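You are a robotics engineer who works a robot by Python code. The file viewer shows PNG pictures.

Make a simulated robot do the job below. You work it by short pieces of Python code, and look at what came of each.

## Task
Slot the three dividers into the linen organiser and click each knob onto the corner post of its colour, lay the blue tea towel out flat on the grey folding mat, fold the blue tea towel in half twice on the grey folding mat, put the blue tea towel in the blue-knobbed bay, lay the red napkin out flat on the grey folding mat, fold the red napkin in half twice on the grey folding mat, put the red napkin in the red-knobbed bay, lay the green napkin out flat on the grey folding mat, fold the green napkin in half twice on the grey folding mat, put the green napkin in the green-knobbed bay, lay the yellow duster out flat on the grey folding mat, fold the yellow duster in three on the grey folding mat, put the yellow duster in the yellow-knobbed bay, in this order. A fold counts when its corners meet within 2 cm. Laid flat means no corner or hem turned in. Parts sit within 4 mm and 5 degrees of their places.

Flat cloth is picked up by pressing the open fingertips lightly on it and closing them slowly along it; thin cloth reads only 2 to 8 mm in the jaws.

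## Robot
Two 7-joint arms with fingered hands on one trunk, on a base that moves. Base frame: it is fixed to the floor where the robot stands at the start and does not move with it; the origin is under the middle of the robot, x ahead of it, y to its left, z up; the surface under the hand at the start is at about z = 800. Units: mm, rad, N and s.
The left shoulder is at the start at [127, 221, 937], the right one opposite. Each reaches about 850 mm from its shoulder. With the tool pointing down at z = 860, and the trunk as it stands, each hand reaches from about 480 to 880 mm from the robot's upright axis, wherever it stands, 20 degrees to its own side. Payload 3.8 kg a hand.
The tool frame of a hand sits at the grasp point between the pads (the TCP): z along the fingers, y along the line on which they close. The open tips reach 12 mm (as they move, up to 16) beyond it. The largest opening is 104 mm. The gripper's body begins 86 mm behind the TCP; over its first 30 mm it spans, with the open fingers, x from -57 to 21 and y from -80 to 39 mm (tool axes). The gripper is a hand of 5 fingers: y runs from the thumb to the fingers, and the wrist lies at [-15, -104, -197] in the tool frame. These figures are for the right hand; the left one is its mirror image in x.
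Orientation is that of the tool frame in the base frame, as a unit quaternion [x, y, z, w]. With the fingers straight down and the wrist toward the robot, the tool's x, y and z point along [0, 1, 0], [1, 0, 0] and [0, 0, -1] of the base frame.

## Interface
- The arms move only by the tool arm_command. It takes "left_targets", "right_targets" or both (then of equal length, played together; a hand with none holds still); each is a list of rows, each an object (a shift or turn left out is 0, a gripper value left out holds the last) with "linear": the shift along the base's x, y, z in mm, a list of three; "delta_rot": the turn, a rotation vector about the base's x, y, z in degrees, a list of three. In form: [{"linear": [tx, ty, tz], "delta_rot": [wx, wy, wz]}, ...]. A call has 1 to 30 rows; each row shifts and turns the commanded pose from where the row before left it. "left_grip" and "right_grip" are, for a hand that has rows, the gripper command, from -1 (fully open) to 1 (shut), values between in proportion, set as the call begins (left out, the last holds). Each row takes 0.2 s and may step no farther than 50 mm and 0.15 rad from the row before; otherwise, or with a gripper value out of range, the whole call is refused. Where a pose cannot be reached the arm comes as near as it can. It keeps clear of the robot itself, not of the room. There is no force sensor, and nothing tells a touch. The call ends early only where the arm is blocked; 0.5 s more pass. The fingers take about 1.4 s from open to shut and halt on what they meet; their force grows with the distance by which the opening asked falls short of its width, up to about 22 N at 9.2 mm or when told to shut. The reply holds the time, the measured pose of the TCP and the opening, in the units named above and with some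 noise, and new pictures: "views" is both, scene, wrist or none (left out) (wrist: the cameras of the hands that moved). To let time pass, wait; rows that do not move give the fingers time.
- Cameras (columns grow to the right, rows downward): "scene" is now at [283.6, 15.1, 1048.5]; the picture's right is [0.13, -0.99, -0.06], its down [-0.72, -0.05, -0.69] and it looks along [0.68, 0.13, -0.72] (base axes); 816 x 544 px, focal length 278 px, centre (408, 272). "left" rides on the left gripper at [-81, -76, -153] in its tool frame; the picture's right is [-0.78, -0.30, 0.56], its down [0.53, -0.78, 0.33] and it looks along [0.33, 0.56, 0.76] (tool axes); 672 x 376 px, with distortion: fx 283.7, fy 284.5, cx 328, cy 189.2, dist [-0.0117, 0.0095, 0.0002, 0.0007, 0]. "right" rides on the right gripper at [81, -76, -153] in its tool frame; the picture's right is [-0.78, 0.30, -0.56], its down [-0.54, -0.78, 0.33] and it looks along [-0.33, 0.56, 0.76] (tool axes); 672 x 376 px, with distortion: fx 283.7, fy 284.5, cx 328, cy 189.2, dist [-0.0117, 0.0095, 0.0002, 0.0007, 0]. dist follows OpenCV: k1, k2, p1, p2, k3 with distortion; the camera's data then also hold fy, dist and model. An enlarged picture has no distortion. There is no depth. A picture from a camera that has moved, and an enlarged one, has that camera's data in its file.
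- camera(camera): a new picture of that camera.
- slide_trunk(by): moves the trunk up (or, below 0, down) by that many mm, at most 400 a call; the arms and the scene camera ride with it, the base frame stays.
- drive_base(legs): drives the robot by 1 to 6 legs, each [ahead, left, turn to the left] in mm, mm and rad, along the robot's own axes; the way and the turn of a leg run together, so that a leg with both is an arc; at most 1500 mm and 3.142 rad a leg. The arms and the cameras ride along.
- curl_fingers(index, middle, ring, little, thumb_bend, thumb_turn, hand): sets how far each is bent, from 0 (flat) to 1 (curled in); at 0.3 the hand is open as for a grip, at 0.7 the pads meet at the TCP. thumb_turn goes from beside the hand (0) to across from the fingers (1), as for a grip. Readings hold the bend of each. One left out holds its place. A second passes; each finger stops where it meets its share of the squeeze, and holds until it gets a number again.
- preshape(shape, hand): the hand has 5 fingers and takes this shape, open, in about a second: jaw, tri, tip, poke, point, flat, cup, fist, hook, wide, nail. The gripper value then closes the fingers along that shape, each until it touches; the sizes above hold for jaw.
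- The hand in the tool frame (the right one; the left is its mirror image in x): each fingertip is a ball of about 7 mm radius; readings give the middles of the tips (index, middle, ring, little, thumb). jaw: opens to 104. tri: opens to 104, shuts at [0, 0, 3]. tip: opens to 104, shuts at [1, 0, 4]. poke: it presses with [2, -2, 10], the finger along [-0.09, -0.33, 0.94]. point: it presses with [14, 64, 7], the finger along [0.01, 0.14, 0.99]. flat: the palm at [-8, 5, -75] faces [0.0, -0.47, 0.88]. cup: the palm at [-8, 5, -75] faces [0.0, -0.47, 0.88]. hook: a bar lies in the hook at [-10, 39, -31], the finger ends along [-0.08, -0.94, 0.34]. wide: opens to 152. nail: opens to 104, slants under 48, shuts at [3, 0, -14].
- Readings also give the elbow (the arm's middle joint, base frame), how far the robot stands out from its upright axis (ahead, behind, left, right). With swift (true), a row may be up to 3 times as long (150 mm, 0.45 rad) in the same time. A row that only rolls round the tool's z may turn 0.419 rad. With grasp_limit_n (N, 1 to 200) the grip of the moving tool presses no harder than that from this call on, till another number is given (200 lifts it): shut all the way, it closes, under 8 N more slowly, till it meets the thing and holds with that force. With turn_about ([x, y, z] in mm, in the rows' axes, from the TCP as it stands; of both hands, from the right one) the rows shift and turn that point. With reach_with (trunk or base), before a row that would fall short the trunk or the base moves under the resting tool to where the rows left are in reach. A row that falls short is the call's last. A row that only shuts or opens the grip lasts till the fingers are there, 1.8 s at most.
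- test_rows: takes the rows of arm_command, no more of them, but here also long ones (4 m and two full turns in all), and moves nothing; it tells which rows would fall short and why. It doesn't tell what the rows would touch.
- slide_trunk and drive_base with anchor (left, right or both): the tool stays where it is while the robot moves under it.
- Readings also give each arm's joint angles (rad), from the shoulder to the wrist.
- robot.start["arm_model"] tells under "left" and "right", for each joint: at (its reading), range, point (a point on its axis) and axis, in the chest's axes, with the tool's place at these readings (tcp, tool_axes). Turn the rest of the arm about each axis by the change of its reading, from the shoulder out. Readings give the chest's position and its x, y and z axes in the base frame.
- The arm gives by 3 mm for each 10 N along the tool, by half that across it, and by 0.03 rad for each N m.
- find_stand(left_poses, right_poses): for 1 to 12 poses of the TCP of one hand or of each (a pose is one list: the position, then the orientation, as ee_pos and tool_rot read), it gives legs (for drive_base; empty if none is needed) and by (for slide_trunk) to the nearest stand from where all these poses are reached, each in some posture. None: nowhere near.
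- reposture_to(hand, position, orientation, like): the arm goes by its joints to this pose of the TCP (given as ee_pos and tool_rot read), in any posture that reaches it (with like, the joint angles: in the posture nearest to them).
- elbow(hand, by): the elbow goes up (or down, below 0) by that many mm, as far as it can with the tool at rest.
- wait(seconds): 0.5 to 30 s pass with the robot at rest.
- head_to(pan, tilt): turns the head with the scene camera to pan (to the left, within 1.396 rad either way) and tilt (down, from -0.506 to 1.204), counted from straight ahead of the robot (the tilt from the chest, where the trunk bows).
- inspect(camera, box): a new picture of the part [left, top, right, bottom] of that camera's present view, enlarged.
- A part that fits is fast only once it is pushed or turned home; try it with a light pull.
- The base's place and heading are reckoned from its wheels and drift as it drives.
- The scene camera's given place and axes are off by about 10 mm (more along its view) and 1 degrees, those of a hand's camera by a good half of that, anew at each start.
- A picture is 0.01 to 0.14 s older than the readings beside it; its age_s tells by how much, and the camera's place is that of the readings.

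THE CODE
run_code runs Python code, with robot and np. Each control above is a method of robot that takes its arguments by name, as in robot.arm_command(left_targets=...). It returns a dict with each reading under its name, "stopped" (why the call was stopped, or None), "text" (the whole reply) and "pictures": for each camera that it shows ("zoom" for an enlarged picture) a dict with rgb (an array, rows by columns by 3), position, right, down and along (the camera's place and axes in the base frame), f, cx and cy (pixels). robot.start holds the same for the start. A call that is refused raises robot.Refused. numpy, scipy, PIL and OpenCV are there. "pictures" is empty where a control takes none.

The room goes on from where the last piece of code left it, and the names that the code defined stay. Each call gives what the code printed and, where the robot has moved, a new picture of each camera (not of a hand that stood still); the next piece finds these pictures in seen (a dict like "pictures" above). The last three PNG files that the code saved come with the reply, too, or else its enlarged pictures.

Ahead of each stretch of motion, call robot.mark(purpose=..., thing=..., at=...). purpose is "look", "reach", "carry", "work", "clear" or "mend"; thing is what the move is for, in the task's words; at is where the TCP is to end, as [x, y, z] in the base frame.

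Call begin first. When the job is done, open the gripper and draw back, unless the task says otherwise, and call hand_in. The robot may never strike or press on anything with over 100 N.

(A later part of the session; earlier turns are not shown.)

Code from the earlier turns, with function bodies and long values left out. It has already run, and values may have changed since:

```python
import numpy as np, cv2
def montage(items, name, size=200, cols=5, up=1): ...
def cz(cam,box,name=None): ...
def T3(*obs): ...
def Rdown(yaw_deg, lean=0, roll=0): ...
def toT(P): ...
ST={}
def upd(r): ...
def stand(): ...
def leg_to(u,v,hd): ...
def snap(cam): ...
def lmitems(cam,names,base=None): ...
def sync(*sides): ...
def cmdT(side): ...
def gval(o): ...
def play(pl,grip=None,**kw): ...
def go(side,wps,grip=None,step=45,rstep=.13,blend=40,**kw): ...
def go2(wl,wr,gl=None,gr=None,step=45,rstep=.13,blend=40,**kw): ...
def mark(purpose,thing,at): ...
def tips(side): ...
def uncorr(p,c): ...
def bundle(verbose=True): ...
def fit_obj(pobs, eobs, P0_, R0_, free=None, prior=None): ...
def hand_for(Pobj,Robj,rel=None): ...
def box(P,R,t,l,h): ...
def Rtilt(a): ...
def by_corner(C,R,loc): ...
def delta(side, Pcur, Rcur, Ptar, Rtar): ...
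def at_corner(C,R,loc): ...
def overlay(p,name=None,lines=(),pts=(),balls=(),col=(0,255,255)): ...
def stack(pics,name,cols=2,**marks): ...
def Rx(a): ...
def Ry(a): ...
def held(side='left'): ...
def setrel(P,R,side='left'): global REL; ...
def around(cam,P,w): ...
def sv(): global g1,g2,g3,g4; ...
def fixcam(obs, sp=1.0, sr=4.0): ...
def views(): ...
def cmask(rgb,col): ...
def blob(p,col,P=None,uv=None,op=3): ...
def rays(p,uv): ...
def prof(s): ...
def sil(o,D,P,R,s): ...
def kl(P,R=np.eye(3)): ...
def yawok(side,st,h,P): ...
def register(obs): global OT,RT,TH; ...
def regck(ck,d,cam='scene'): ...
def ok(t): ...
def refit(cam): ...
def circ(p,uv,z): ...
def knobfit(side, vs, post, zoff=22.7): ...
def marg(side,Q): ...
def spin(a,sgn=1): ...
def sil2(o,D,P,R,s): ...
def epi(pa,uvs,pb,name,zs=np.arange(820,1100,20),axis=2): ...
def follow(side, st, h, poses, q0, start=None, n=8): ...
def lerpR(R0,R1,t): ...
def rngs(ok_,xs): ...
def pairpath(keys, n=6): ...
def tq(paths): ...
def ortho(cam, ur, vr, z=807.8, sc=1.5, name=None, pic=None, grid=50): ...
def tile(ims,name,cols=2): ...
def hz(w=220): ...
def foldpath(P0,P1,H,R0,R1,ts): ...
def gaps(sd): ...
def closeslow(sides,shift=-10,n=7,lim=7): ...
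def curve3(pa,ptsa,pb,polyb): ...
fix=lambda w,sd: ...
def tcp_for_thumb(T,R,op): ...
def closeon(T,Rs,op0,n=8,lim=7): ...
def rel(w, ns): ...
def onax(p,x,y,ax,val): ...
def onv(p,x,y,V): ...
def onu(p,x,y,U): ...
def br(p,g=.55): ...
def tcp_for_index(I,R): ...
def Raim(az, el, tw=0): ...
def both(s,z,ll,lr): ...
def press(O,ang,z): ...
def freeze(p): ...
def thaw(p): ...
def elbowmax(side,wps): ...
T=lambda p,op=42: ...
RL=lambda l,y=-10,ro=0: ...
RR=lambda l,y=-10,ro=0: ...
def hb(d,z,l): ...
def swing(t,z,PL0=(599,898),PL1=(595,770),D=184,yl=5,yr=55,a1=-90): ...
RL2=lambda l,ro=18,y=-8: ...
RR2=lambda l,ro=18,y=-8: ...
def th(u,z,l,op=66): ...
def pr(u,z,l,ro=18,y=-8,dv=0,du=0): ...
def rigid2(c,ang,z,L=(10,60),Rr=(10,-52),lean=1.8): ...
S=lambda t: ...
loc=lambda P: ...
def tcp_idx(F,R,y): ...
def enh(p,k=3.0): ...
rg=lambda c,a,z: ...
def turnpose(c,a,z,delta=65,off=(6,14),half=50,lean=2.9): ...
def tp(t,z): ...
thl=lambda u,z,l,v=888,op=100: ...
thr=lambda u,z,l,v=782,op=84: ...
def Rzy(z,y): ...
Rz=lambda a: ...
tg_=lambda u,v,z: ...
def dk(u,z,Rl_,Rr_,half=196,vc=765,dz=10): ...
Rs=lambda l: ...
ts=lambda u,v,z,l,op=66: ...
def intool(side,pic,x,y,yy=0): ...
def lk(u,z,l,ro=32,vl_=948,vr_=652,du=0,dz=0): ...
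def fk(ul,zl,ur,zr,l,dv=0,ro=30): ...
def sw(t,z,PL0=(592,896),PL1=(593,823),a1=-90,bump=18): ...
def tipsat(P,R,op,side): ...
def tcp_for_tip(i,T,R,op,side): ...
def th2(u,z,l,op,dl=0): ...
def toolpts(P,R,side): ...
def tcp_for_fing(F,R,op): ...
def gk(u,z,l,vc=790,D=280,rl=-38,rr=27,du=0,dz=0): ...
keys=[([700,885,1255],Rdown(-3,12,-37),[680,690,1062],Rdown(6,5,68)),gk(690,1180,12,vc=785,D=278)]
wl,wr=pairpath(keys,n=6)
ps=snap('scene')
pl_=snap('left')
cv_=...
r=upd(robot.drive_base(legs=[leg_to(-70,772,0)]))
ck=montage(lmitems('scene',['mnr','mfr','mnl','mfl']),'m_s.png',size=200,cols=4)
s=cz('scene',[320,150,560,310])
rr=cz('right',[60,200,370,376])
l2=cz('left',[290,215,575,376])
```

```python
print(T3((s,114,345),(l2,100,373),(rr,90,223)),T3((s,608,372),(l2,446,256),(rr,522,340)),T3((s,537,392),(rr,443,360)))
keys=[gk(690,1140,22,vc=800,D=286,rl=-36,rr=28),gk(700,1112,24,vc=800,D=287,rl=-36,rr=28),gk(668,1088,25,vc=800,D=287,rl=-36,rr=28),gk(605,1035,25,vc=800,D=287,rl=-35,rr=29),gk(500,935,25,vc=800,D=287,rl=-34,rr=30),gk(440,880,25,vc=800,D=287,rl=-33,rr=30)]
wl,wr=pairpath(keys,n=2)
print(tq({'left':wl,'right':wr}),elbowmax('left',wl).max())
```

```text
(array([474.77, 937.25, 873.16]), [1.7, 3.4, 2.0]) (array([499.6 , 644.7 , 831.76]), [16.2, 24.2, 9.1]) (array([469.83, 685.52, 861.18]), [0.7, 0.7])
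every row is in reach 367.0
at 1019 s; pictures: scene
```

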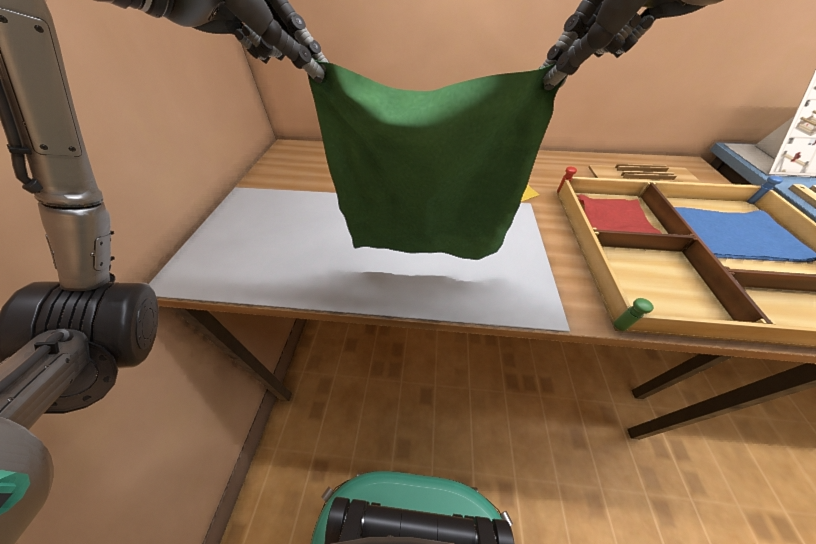

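```python
keys=[gk(712,1152,22,vc=800,D=286,rl=-36,rr=28),gk(705,1126,24,vc=800,D=287,rl=-36,rr=28),gk(668,1090,25,vc=800,D=287,rl=-36,rr=28),gk(605,1032,25,vc=800,D=287,rl=-35,rr=29),gk(500,932,25,vc=800,D=287,rl=-34,rr=30),gk(442,878,25,vc=800,D=287,rl=-33,rr=30)]
wl,wr=pairpath(keys,n=2)
print(tq({'left':wl,'right':wr}))
mark('carry','green napkin',[402,800,835])
r=go2(wl,wr,step=24,blend=15)
print(gaps('left'),gaps('right'))
im,raw,f=ortho('scene',(340,780),(590,1010),z=808,sc=2,name='o.png')
```

```text
every row is in reach
[ 9.9 10.1] [13.4 13.2]
at 1025 s; pictures: scene, right, left, o.png
```

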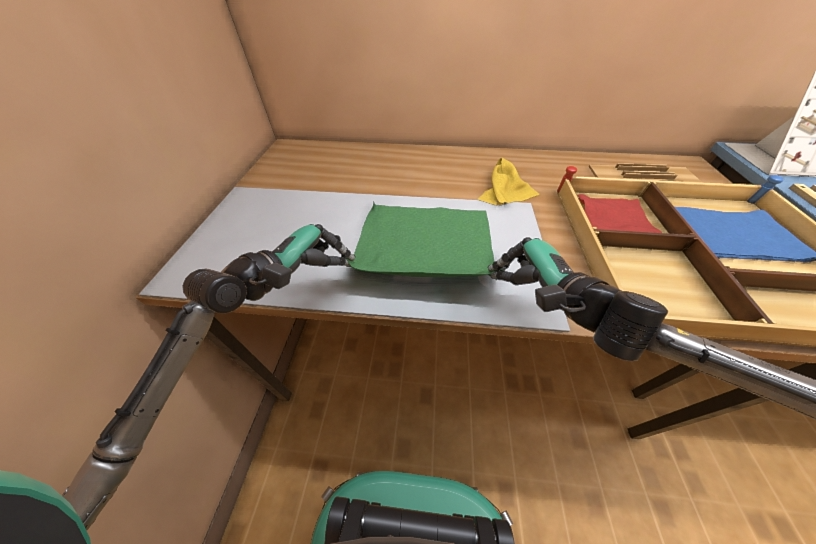

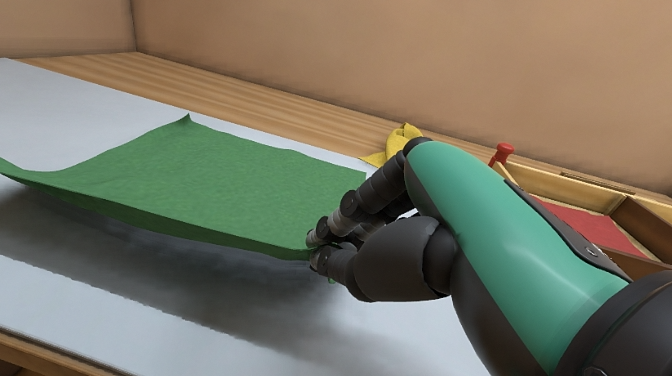

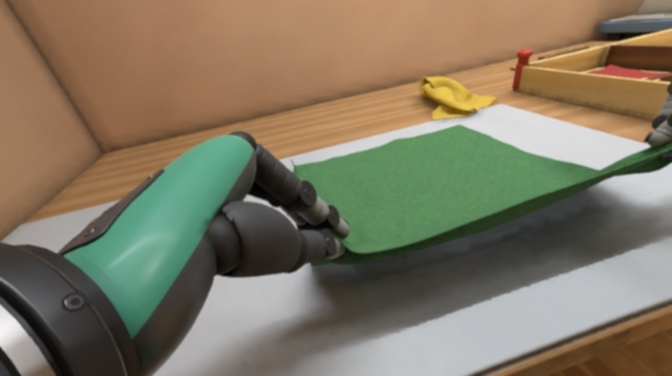

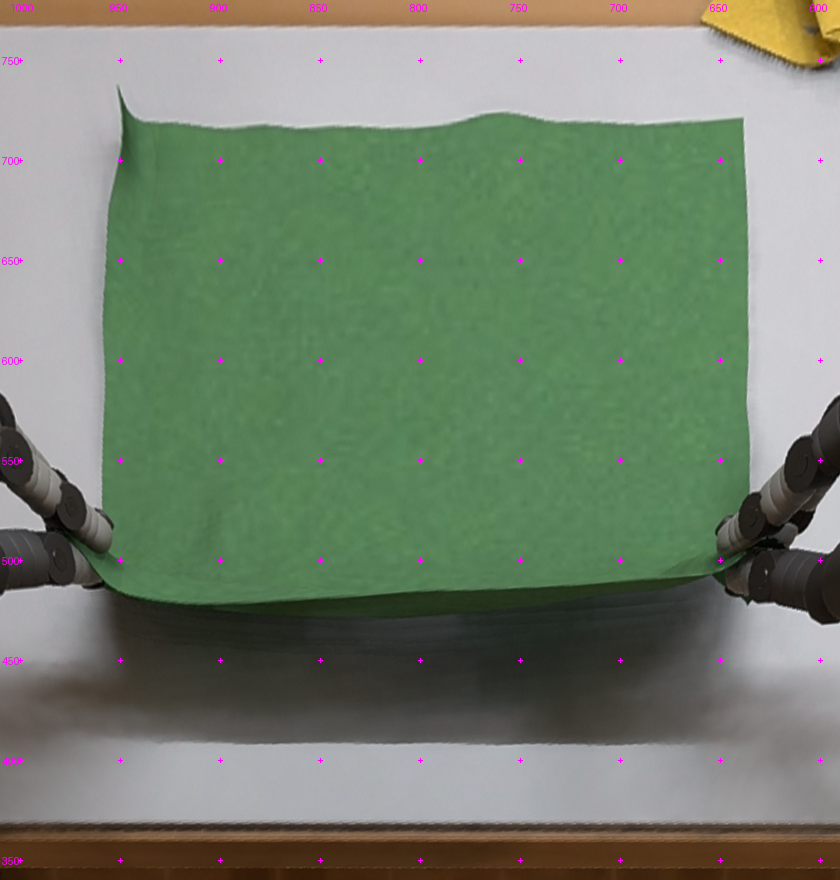

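```python
keys=[gk(415,852,30,vc=800,D=288,rl=-33,rr=30),gk(396,834,36,vc=800,D=289,rl=-33,rr=30)]
wl,wr=pairpath(keys,n=2)
rl_=[gk(395,833,36,vc=800,D=291,rl=-33,rr=30),gk(393,833,36,vc=800,D=298,rl=-33,rr=30),gk(388,836,35,vc=800,D=314,rl=-33,rr=30),gk(381,842,33,vc=800,D=338,rl=-32,rr=30),gk(376,853,30,vc=800,D=362,rl=-31,rr=29),gk(376,872,26,vc=800,D=380,rl=-28,rr=27)]
print(tq({'left':wl+[(k[0],k[1]) for k in rl_],'right':wr+[(k[2],k[3]) for k in rl_]}))
r=go2(wl,wr,step=14,blend=10)
stack(hz(200),'h.png')
im,raw,f=ortho('scene',(340,780),(590,1010),z=808,sc=2,name='o.png')
```

```text
every row is in reach
at 1027 s; pictures: scene, right, left, h.png, o.png
```

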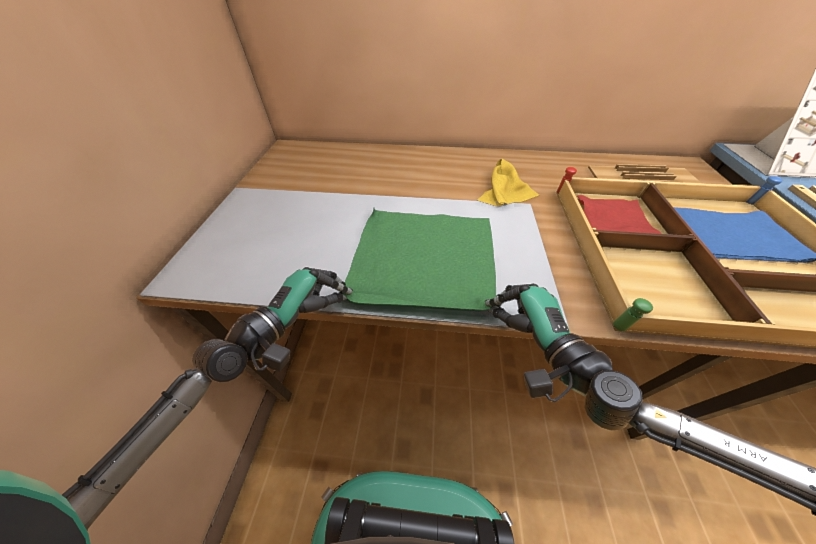

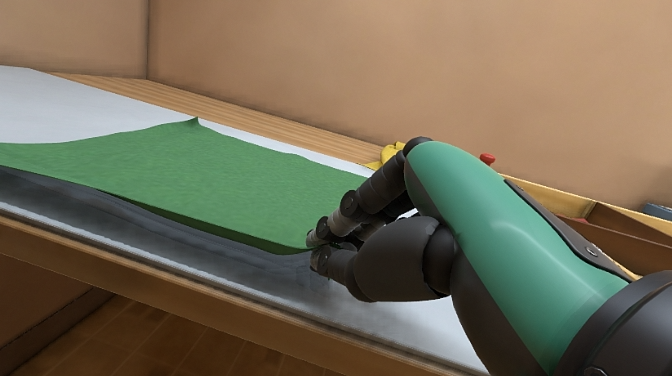

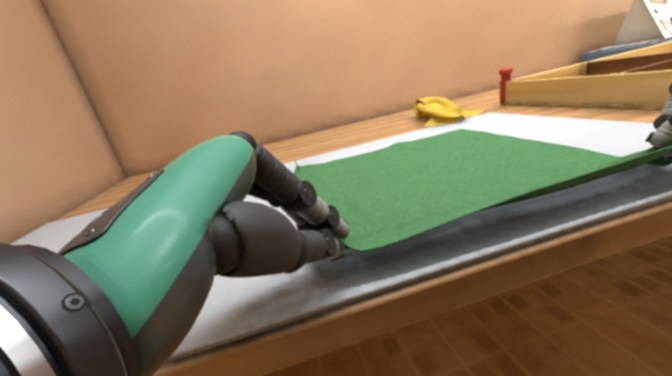

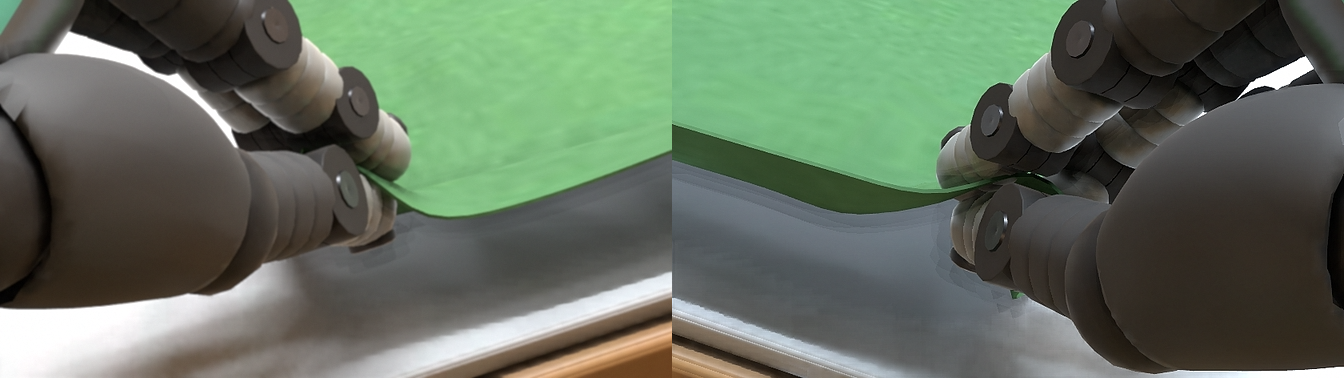

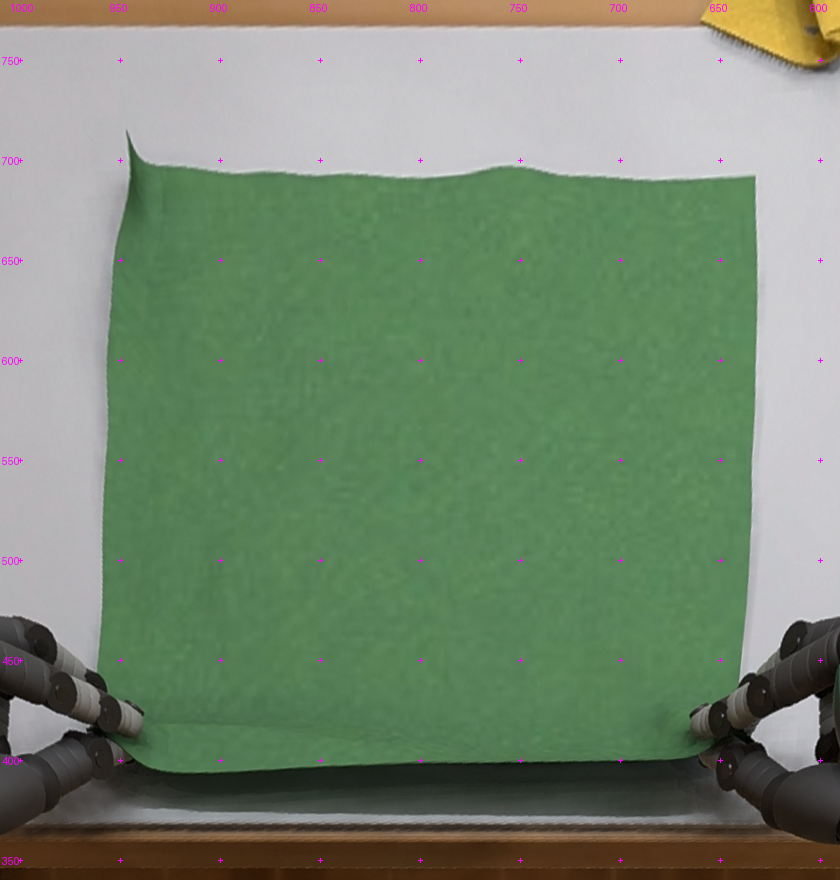

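```python
mark('clear','green napkin',[380,800,872])
rl_=[gk(396,834,36,vc=800,D=290,rl=-33,rr=30),gk(397,835,36,vc=800,D=298,rl=-33,rr=30),gk(396,837,35,vc=800,D=316,rl=-33,rr=30),gk(392,841,33,vc=800,D=342,rl=-32,rr=30),gk(390,851,30,vc=800,D=368,rl=-31,rr=29),gk(394,872,24,vc=800,D=380,rl=-28,rr=27)]
r=play({'left':[(np.array(k[0],float),k[1]) for k in rl_],'right':[(np.array(k[2],float),k[3]) for k in rl_]},{'left':42,'right':42},grasp_limit_n=200)
stack([around('left',[385,945,810],200),around('right',[385,650,810],200),around('scene',[385,945,810],70),around('scene',[385,650,810],70)],'h.png')
im,raw,f=ortho('scene',(340,780),(590,1010),z=808,sc=2,name='o.png')
```

```text
at 1030 s; pictures: scene, right, left, h.png, o.png
```

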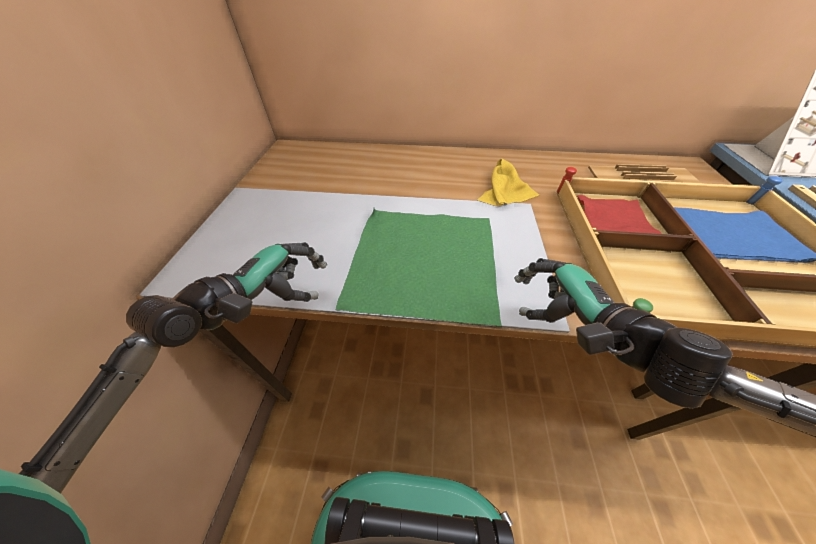

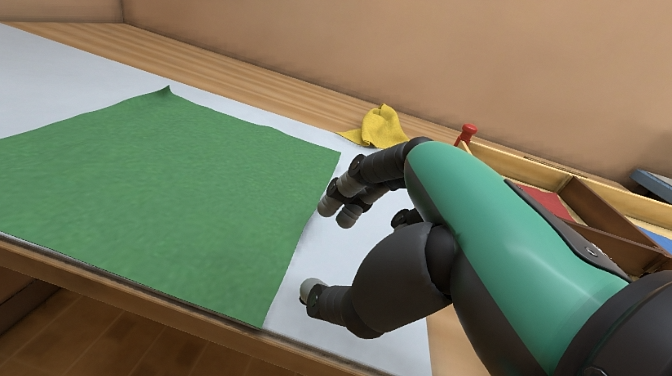

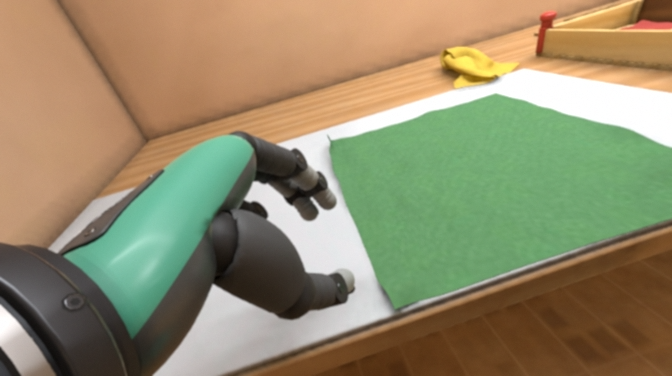

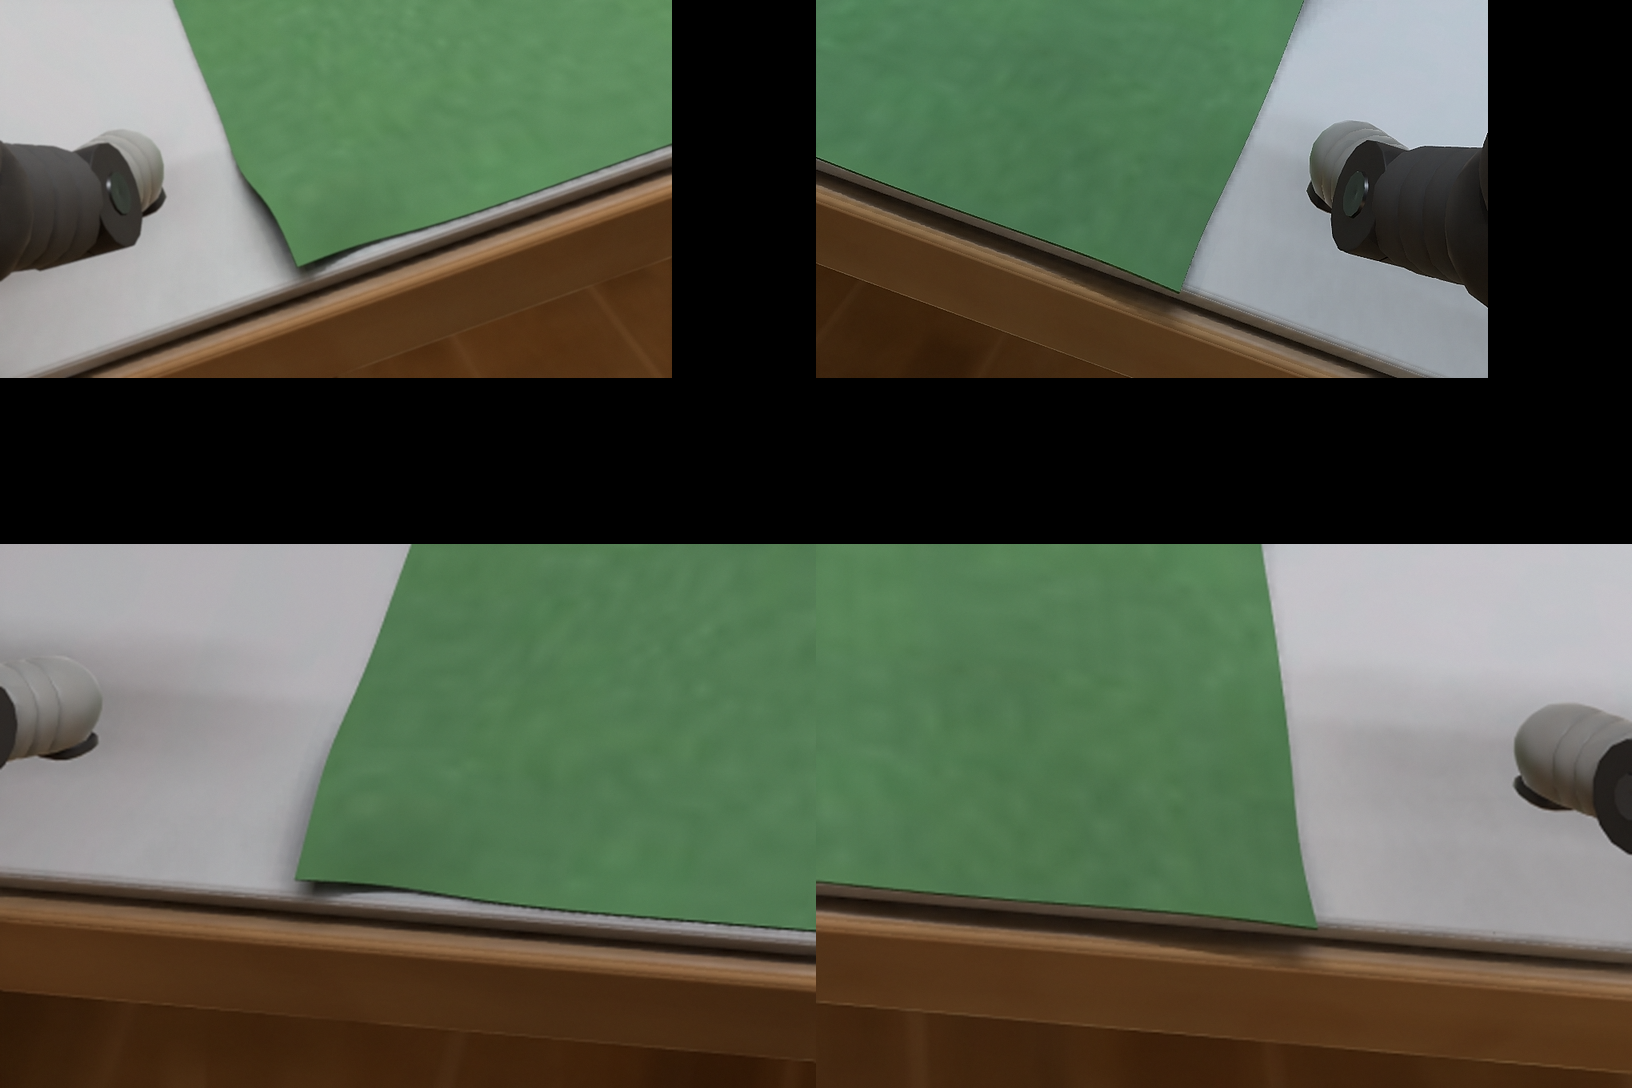

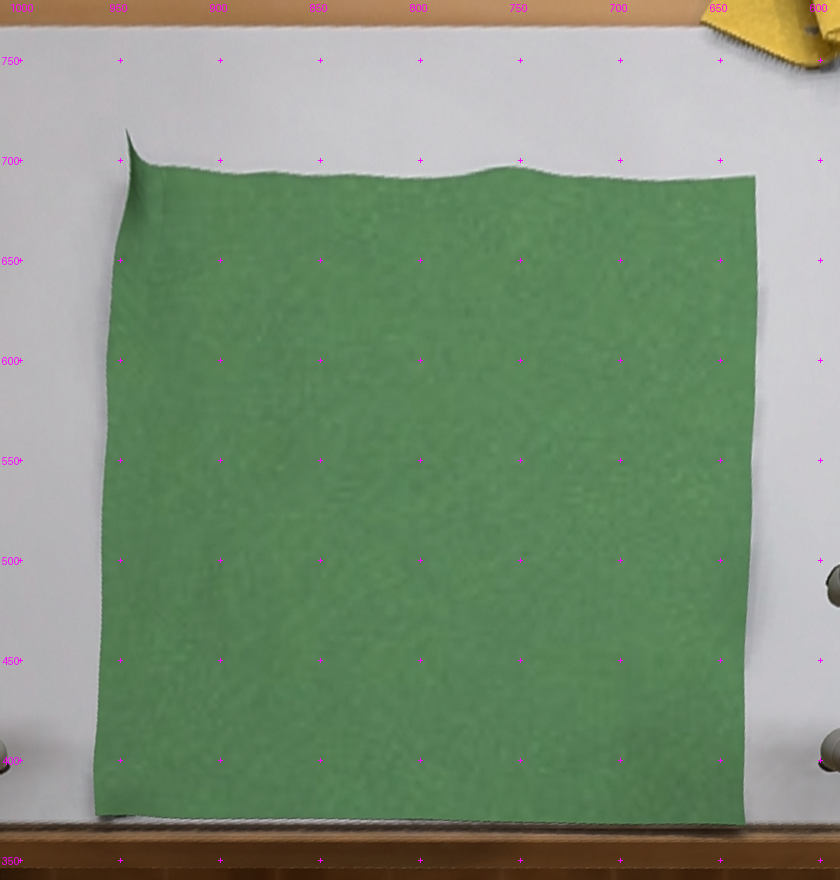

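```python
Q=[695,942,815]
a=around('left',Q,56);b=around('right',Q,56);s=around('scene',Q,45)
stack([br(a,.7),br(b,.7),br(s,.7)],'h.png')
```

```text
at 1030 s; pictures: h.png
```

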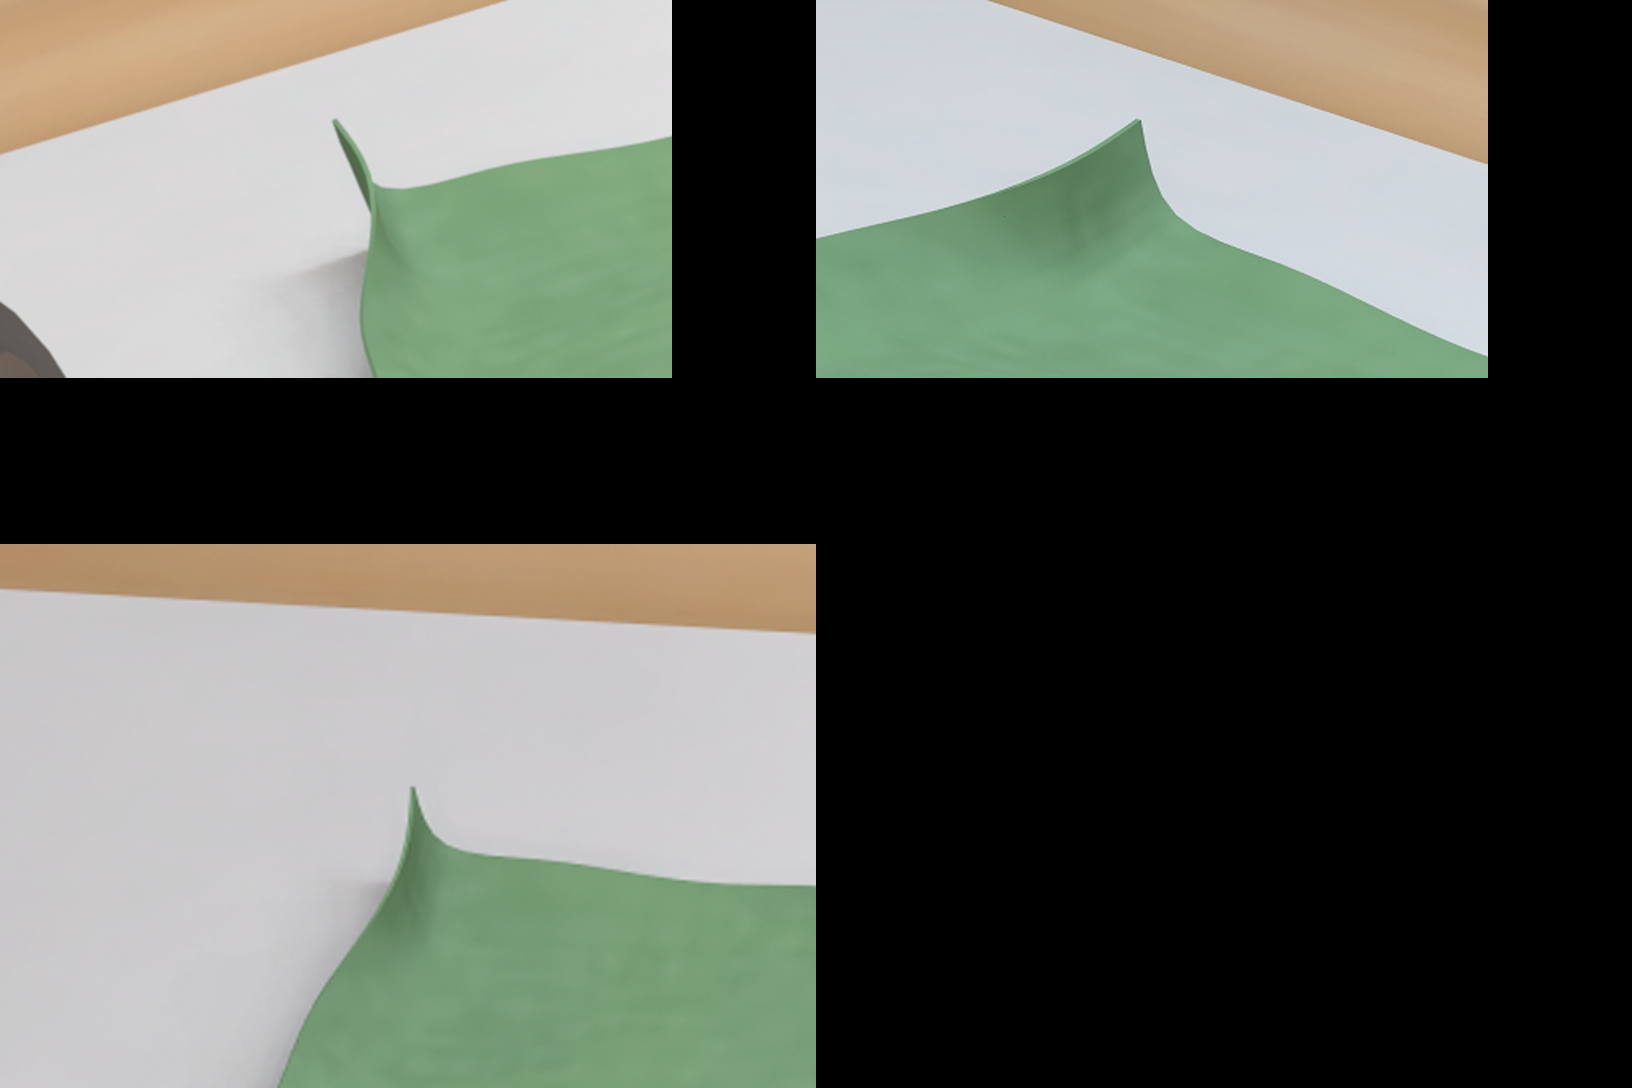

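```python
print('tip',T3((a,335,120),(b,324,120),(s,413,243)))
print('far hem foot',T3((b,380,230),(s,455,305)))
curve3(b,[(250,165),(180,192),(100,215)],s,[(413,243),(405,300),(385,360),(345,415),(310,465),(280,540)])
for R_ in [Rdown(-90,0,25),Rdown(-60,8,10),Rdown(0,25,-15),Rdown(-30,20,-5)]:
    print(tq({'left':[([600,930,900],R_),([680,925,818],R_)]}))
```

```text
tip (array([691.49, 940.95, 826.49]), [0.9, 0.3, 0.6])
far hem foot (array([694.76, 935.54, 811.33]), [0.3, 0.3])
(250, 165) [  0. 400. 315.] [675.8 940.5 822.9]
(180, 192) [  0. 380. 367.] [664.  941.9 821.1]
(100, 215) [  0. 345. 415.] [654.3 946.1 818.7]
left hand would fall short: row 2 (row 2: the arm is stretched; short by 22.0 mm and 0.0 rad; the last pose is in reach with the trunk moved by -150.0 mm; with reach_with
left hand would fall short: row 2 (row 2: the arm is stretched; short by 9.0 mm and 0.0 rad; the last pose is in reach with the trunk moved by -100.0 mm; with reach_with 
every row is in reach
every row is in reach
at 1030 s; pictures: scene
```

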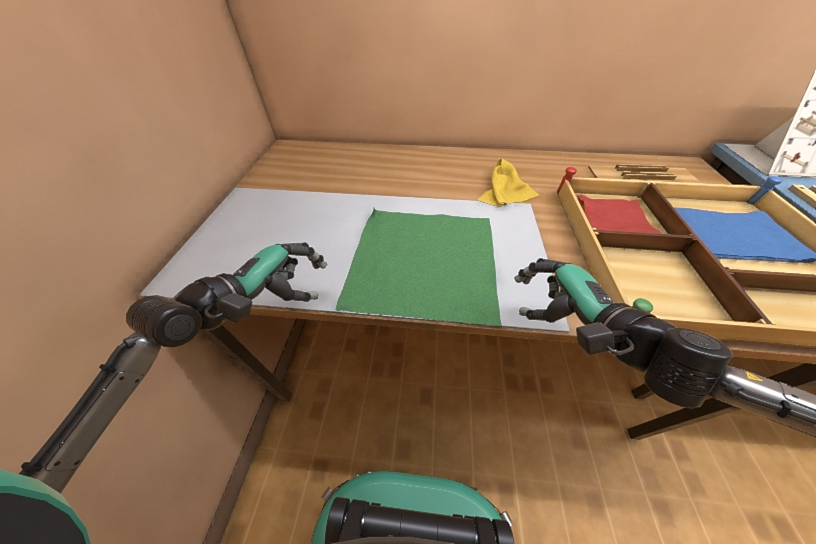

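```python
Rs=Rdown(-5,24,-6);op=42
T=lambda u,v,z:(tcp_for_thumb([u,v,z],Rs,op),Rs)
pp=lambda c,a,z:rigid2(c,a,z,L=(0,118),Rr=(0,-118))
wl=[([560,940,880],Rdown(-3,24,-15)),T(676,918,835),T(683,922,822)]
wr=[([420,650,872],Rdown(4,14,22)),(pp((440,799),0,862)[1])]
w2=[T(684,930,820),T(684.5,937,818),T(685,943,816),T(685,947,814.5),T(685,948,813.5),T(685,948,813.5),T(685,948,813.5),T(685,948,817),T(684,947,824),T(680,944,838)]
print(tq({'left':wl+w2}),tq({'right':wr}))
mark('work','green napkin',T(685,948,813.5)[0])
r=go2(wl,[wr[0],wr[1],wr[1]],gr=60,step=35,blend=25)
print(np.round(toT(tips('left')),1)[[0,1,4]])
a=around('left',Q,150);b=around('right',Q,70)
stack([br(a,.7),br(b,.7)],'h.png')
```

```text
every row is in reach every row is in reach
[[731.8 912.4 844.4]
 [735.  929.4 843.6]
 [680.6 924.3 821.7]]
at 1033 s; pictures: scene, right, left, h.png
```

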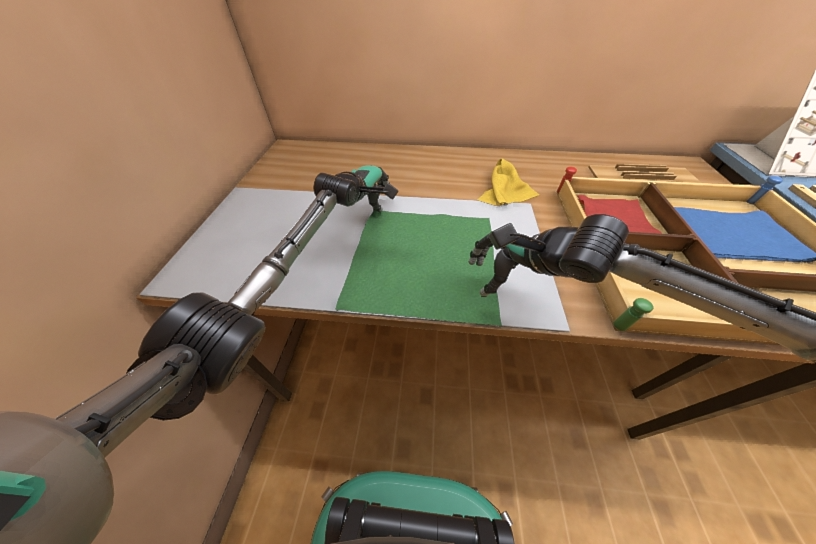

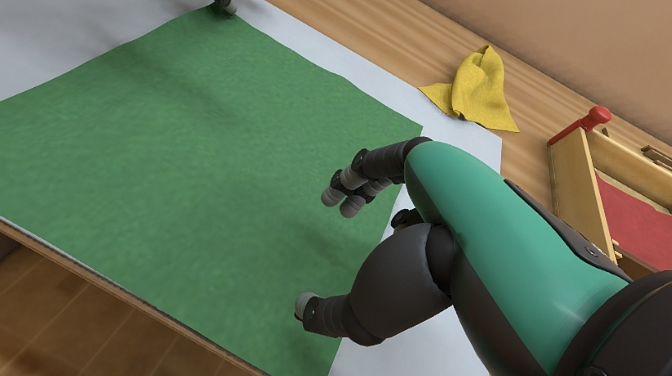

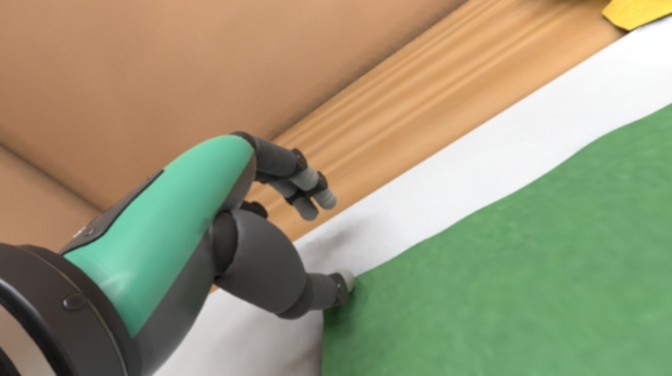

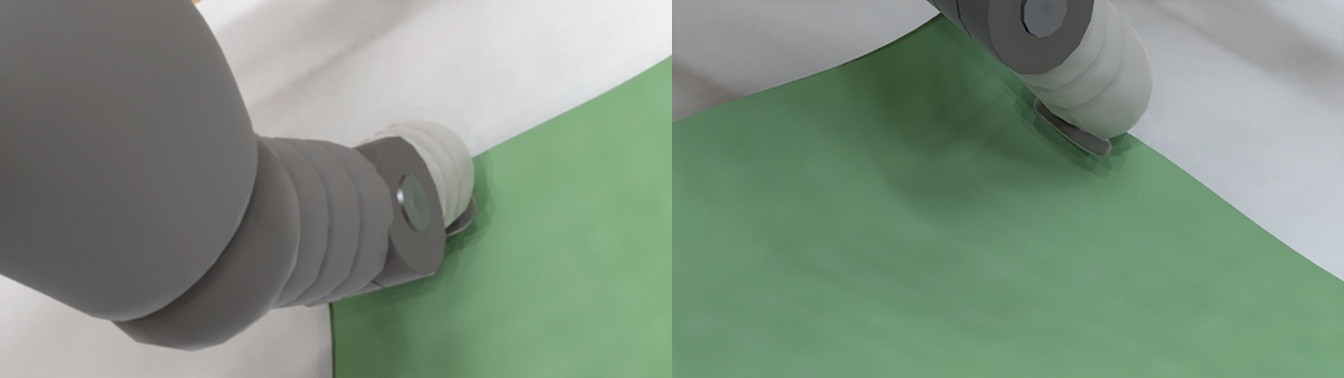

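```python
w2=[(P+[1.5,-2,0],R) for P,R in w2]
r=play({'left':w2})
r=go('left',[(pp((440,799),0,862)[0][0]+[110,0,10],Rdown(-6,12,-14))],grip=60,step=35)
a=around('left',Q,110);b=around('right',Q,70);s=around('scene',Q,45)
stack([br(a,.7),br(b,.7),br(s,.7)],'h.png')
im,raw,f=ortho('scene',(340,780),(590,1010),z=808,sc=2,name='o.png')
```

```text
at 1037 s; pictures: scene, left, h.png, o.png
```

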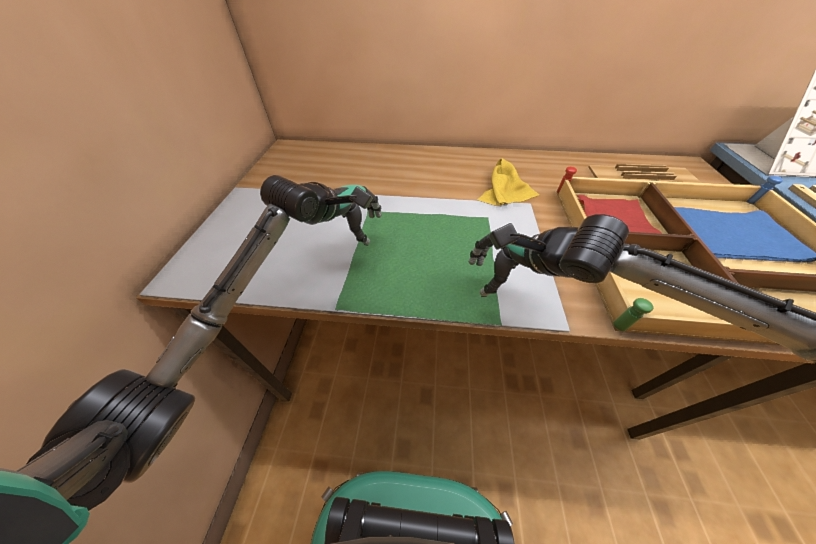

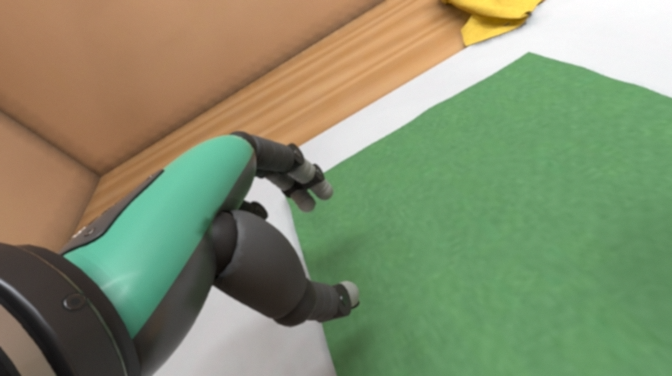

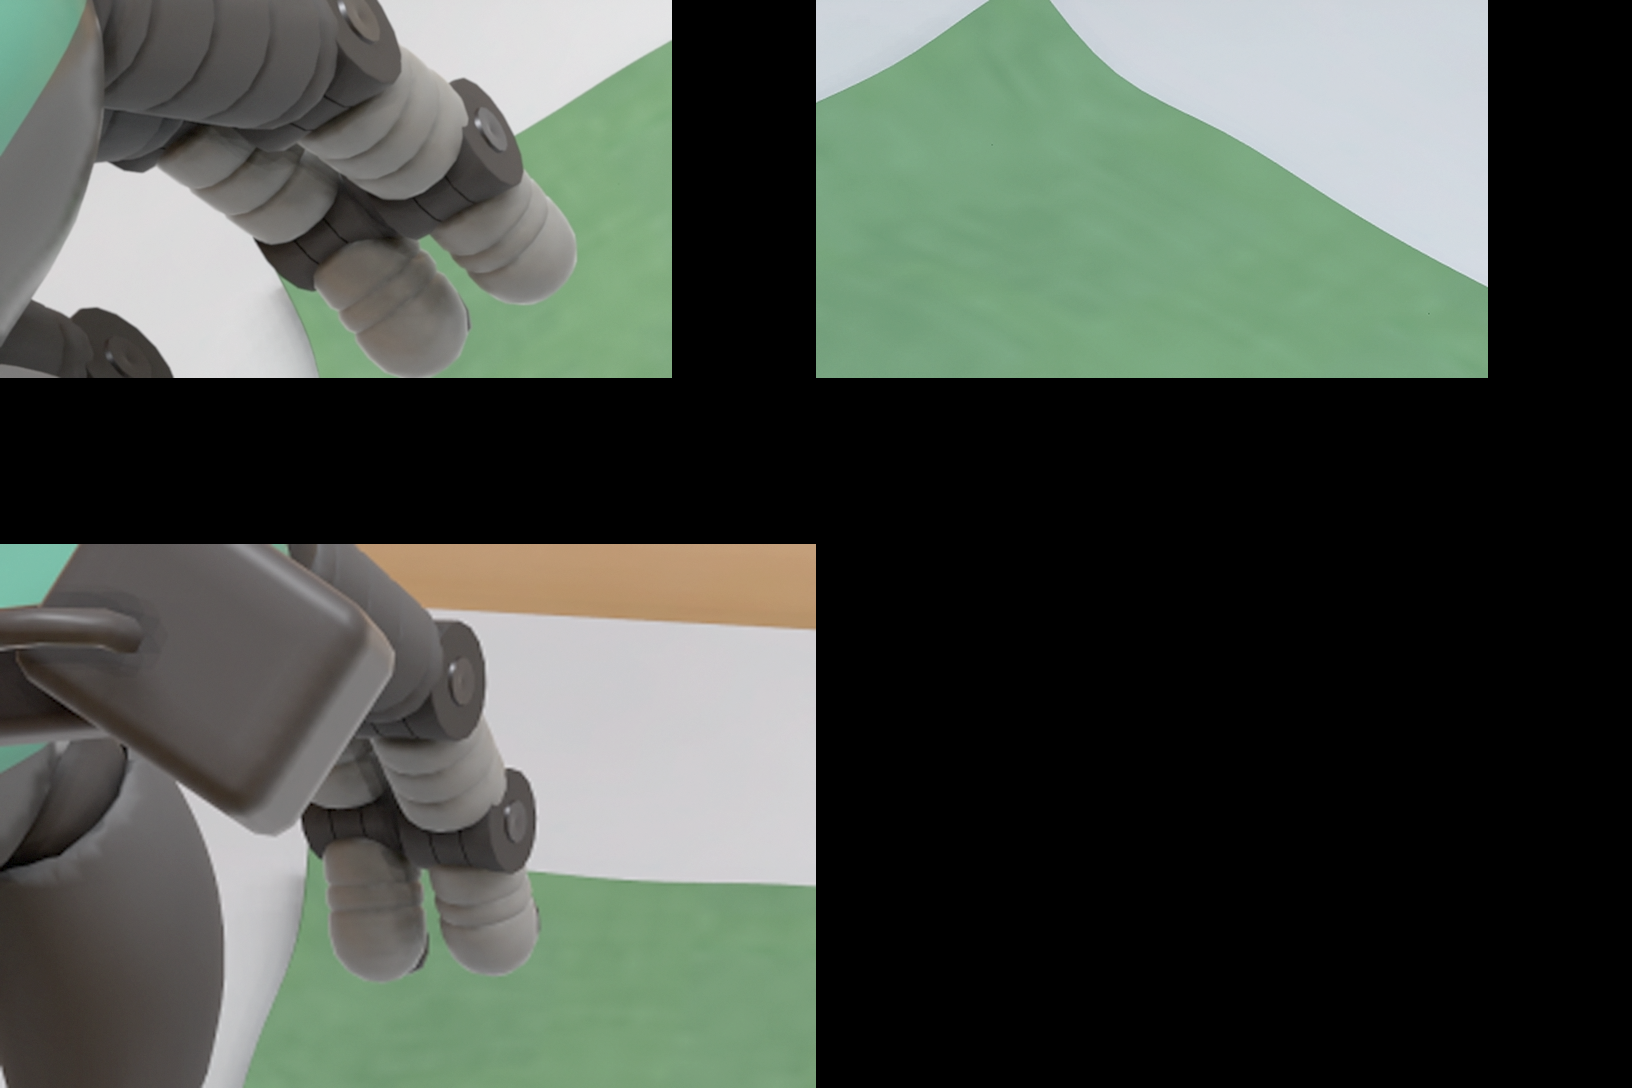

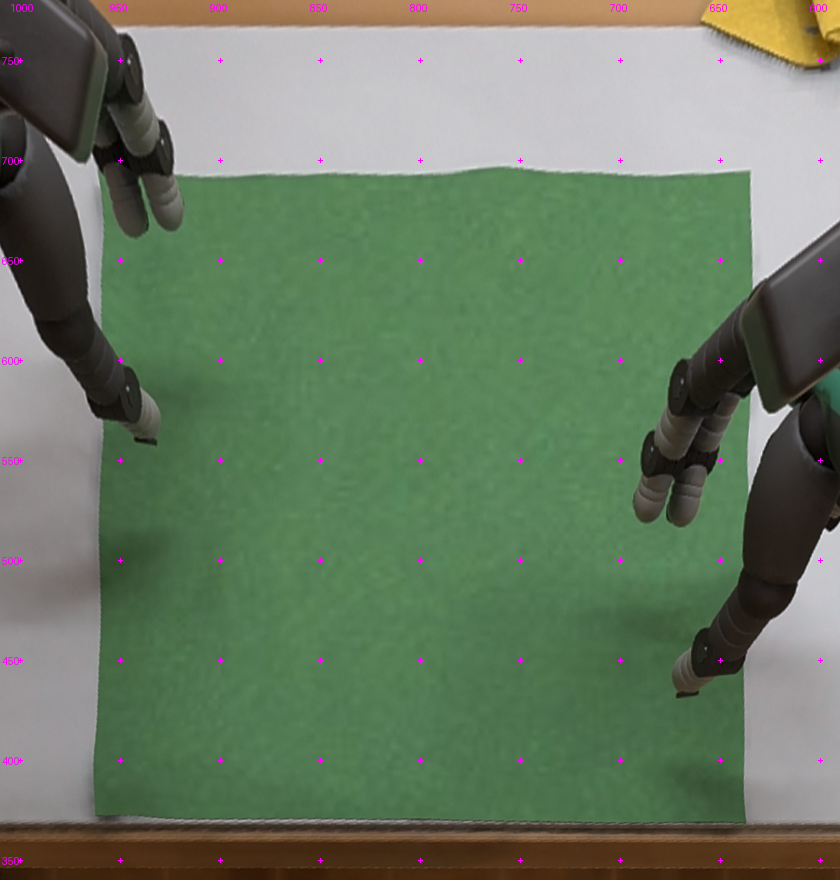

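```python
mark('reach','green napkin',[440,799,817])
r=go('left',[pp((440,799),0,862)[0]],step=35)
upd(robot.wait(seconds=1.0))
a=around('left',Q,110);s=around('scene',Q,45)
stack([br(a,.7),br(s,.7)],'h.png')
im,raw,f=ortho('scene',(340,780),(590,1010),z=808,sc=2,name='o.png')
```

```text
at 1039 s; pictures: scene, left, h.png, o.png
```

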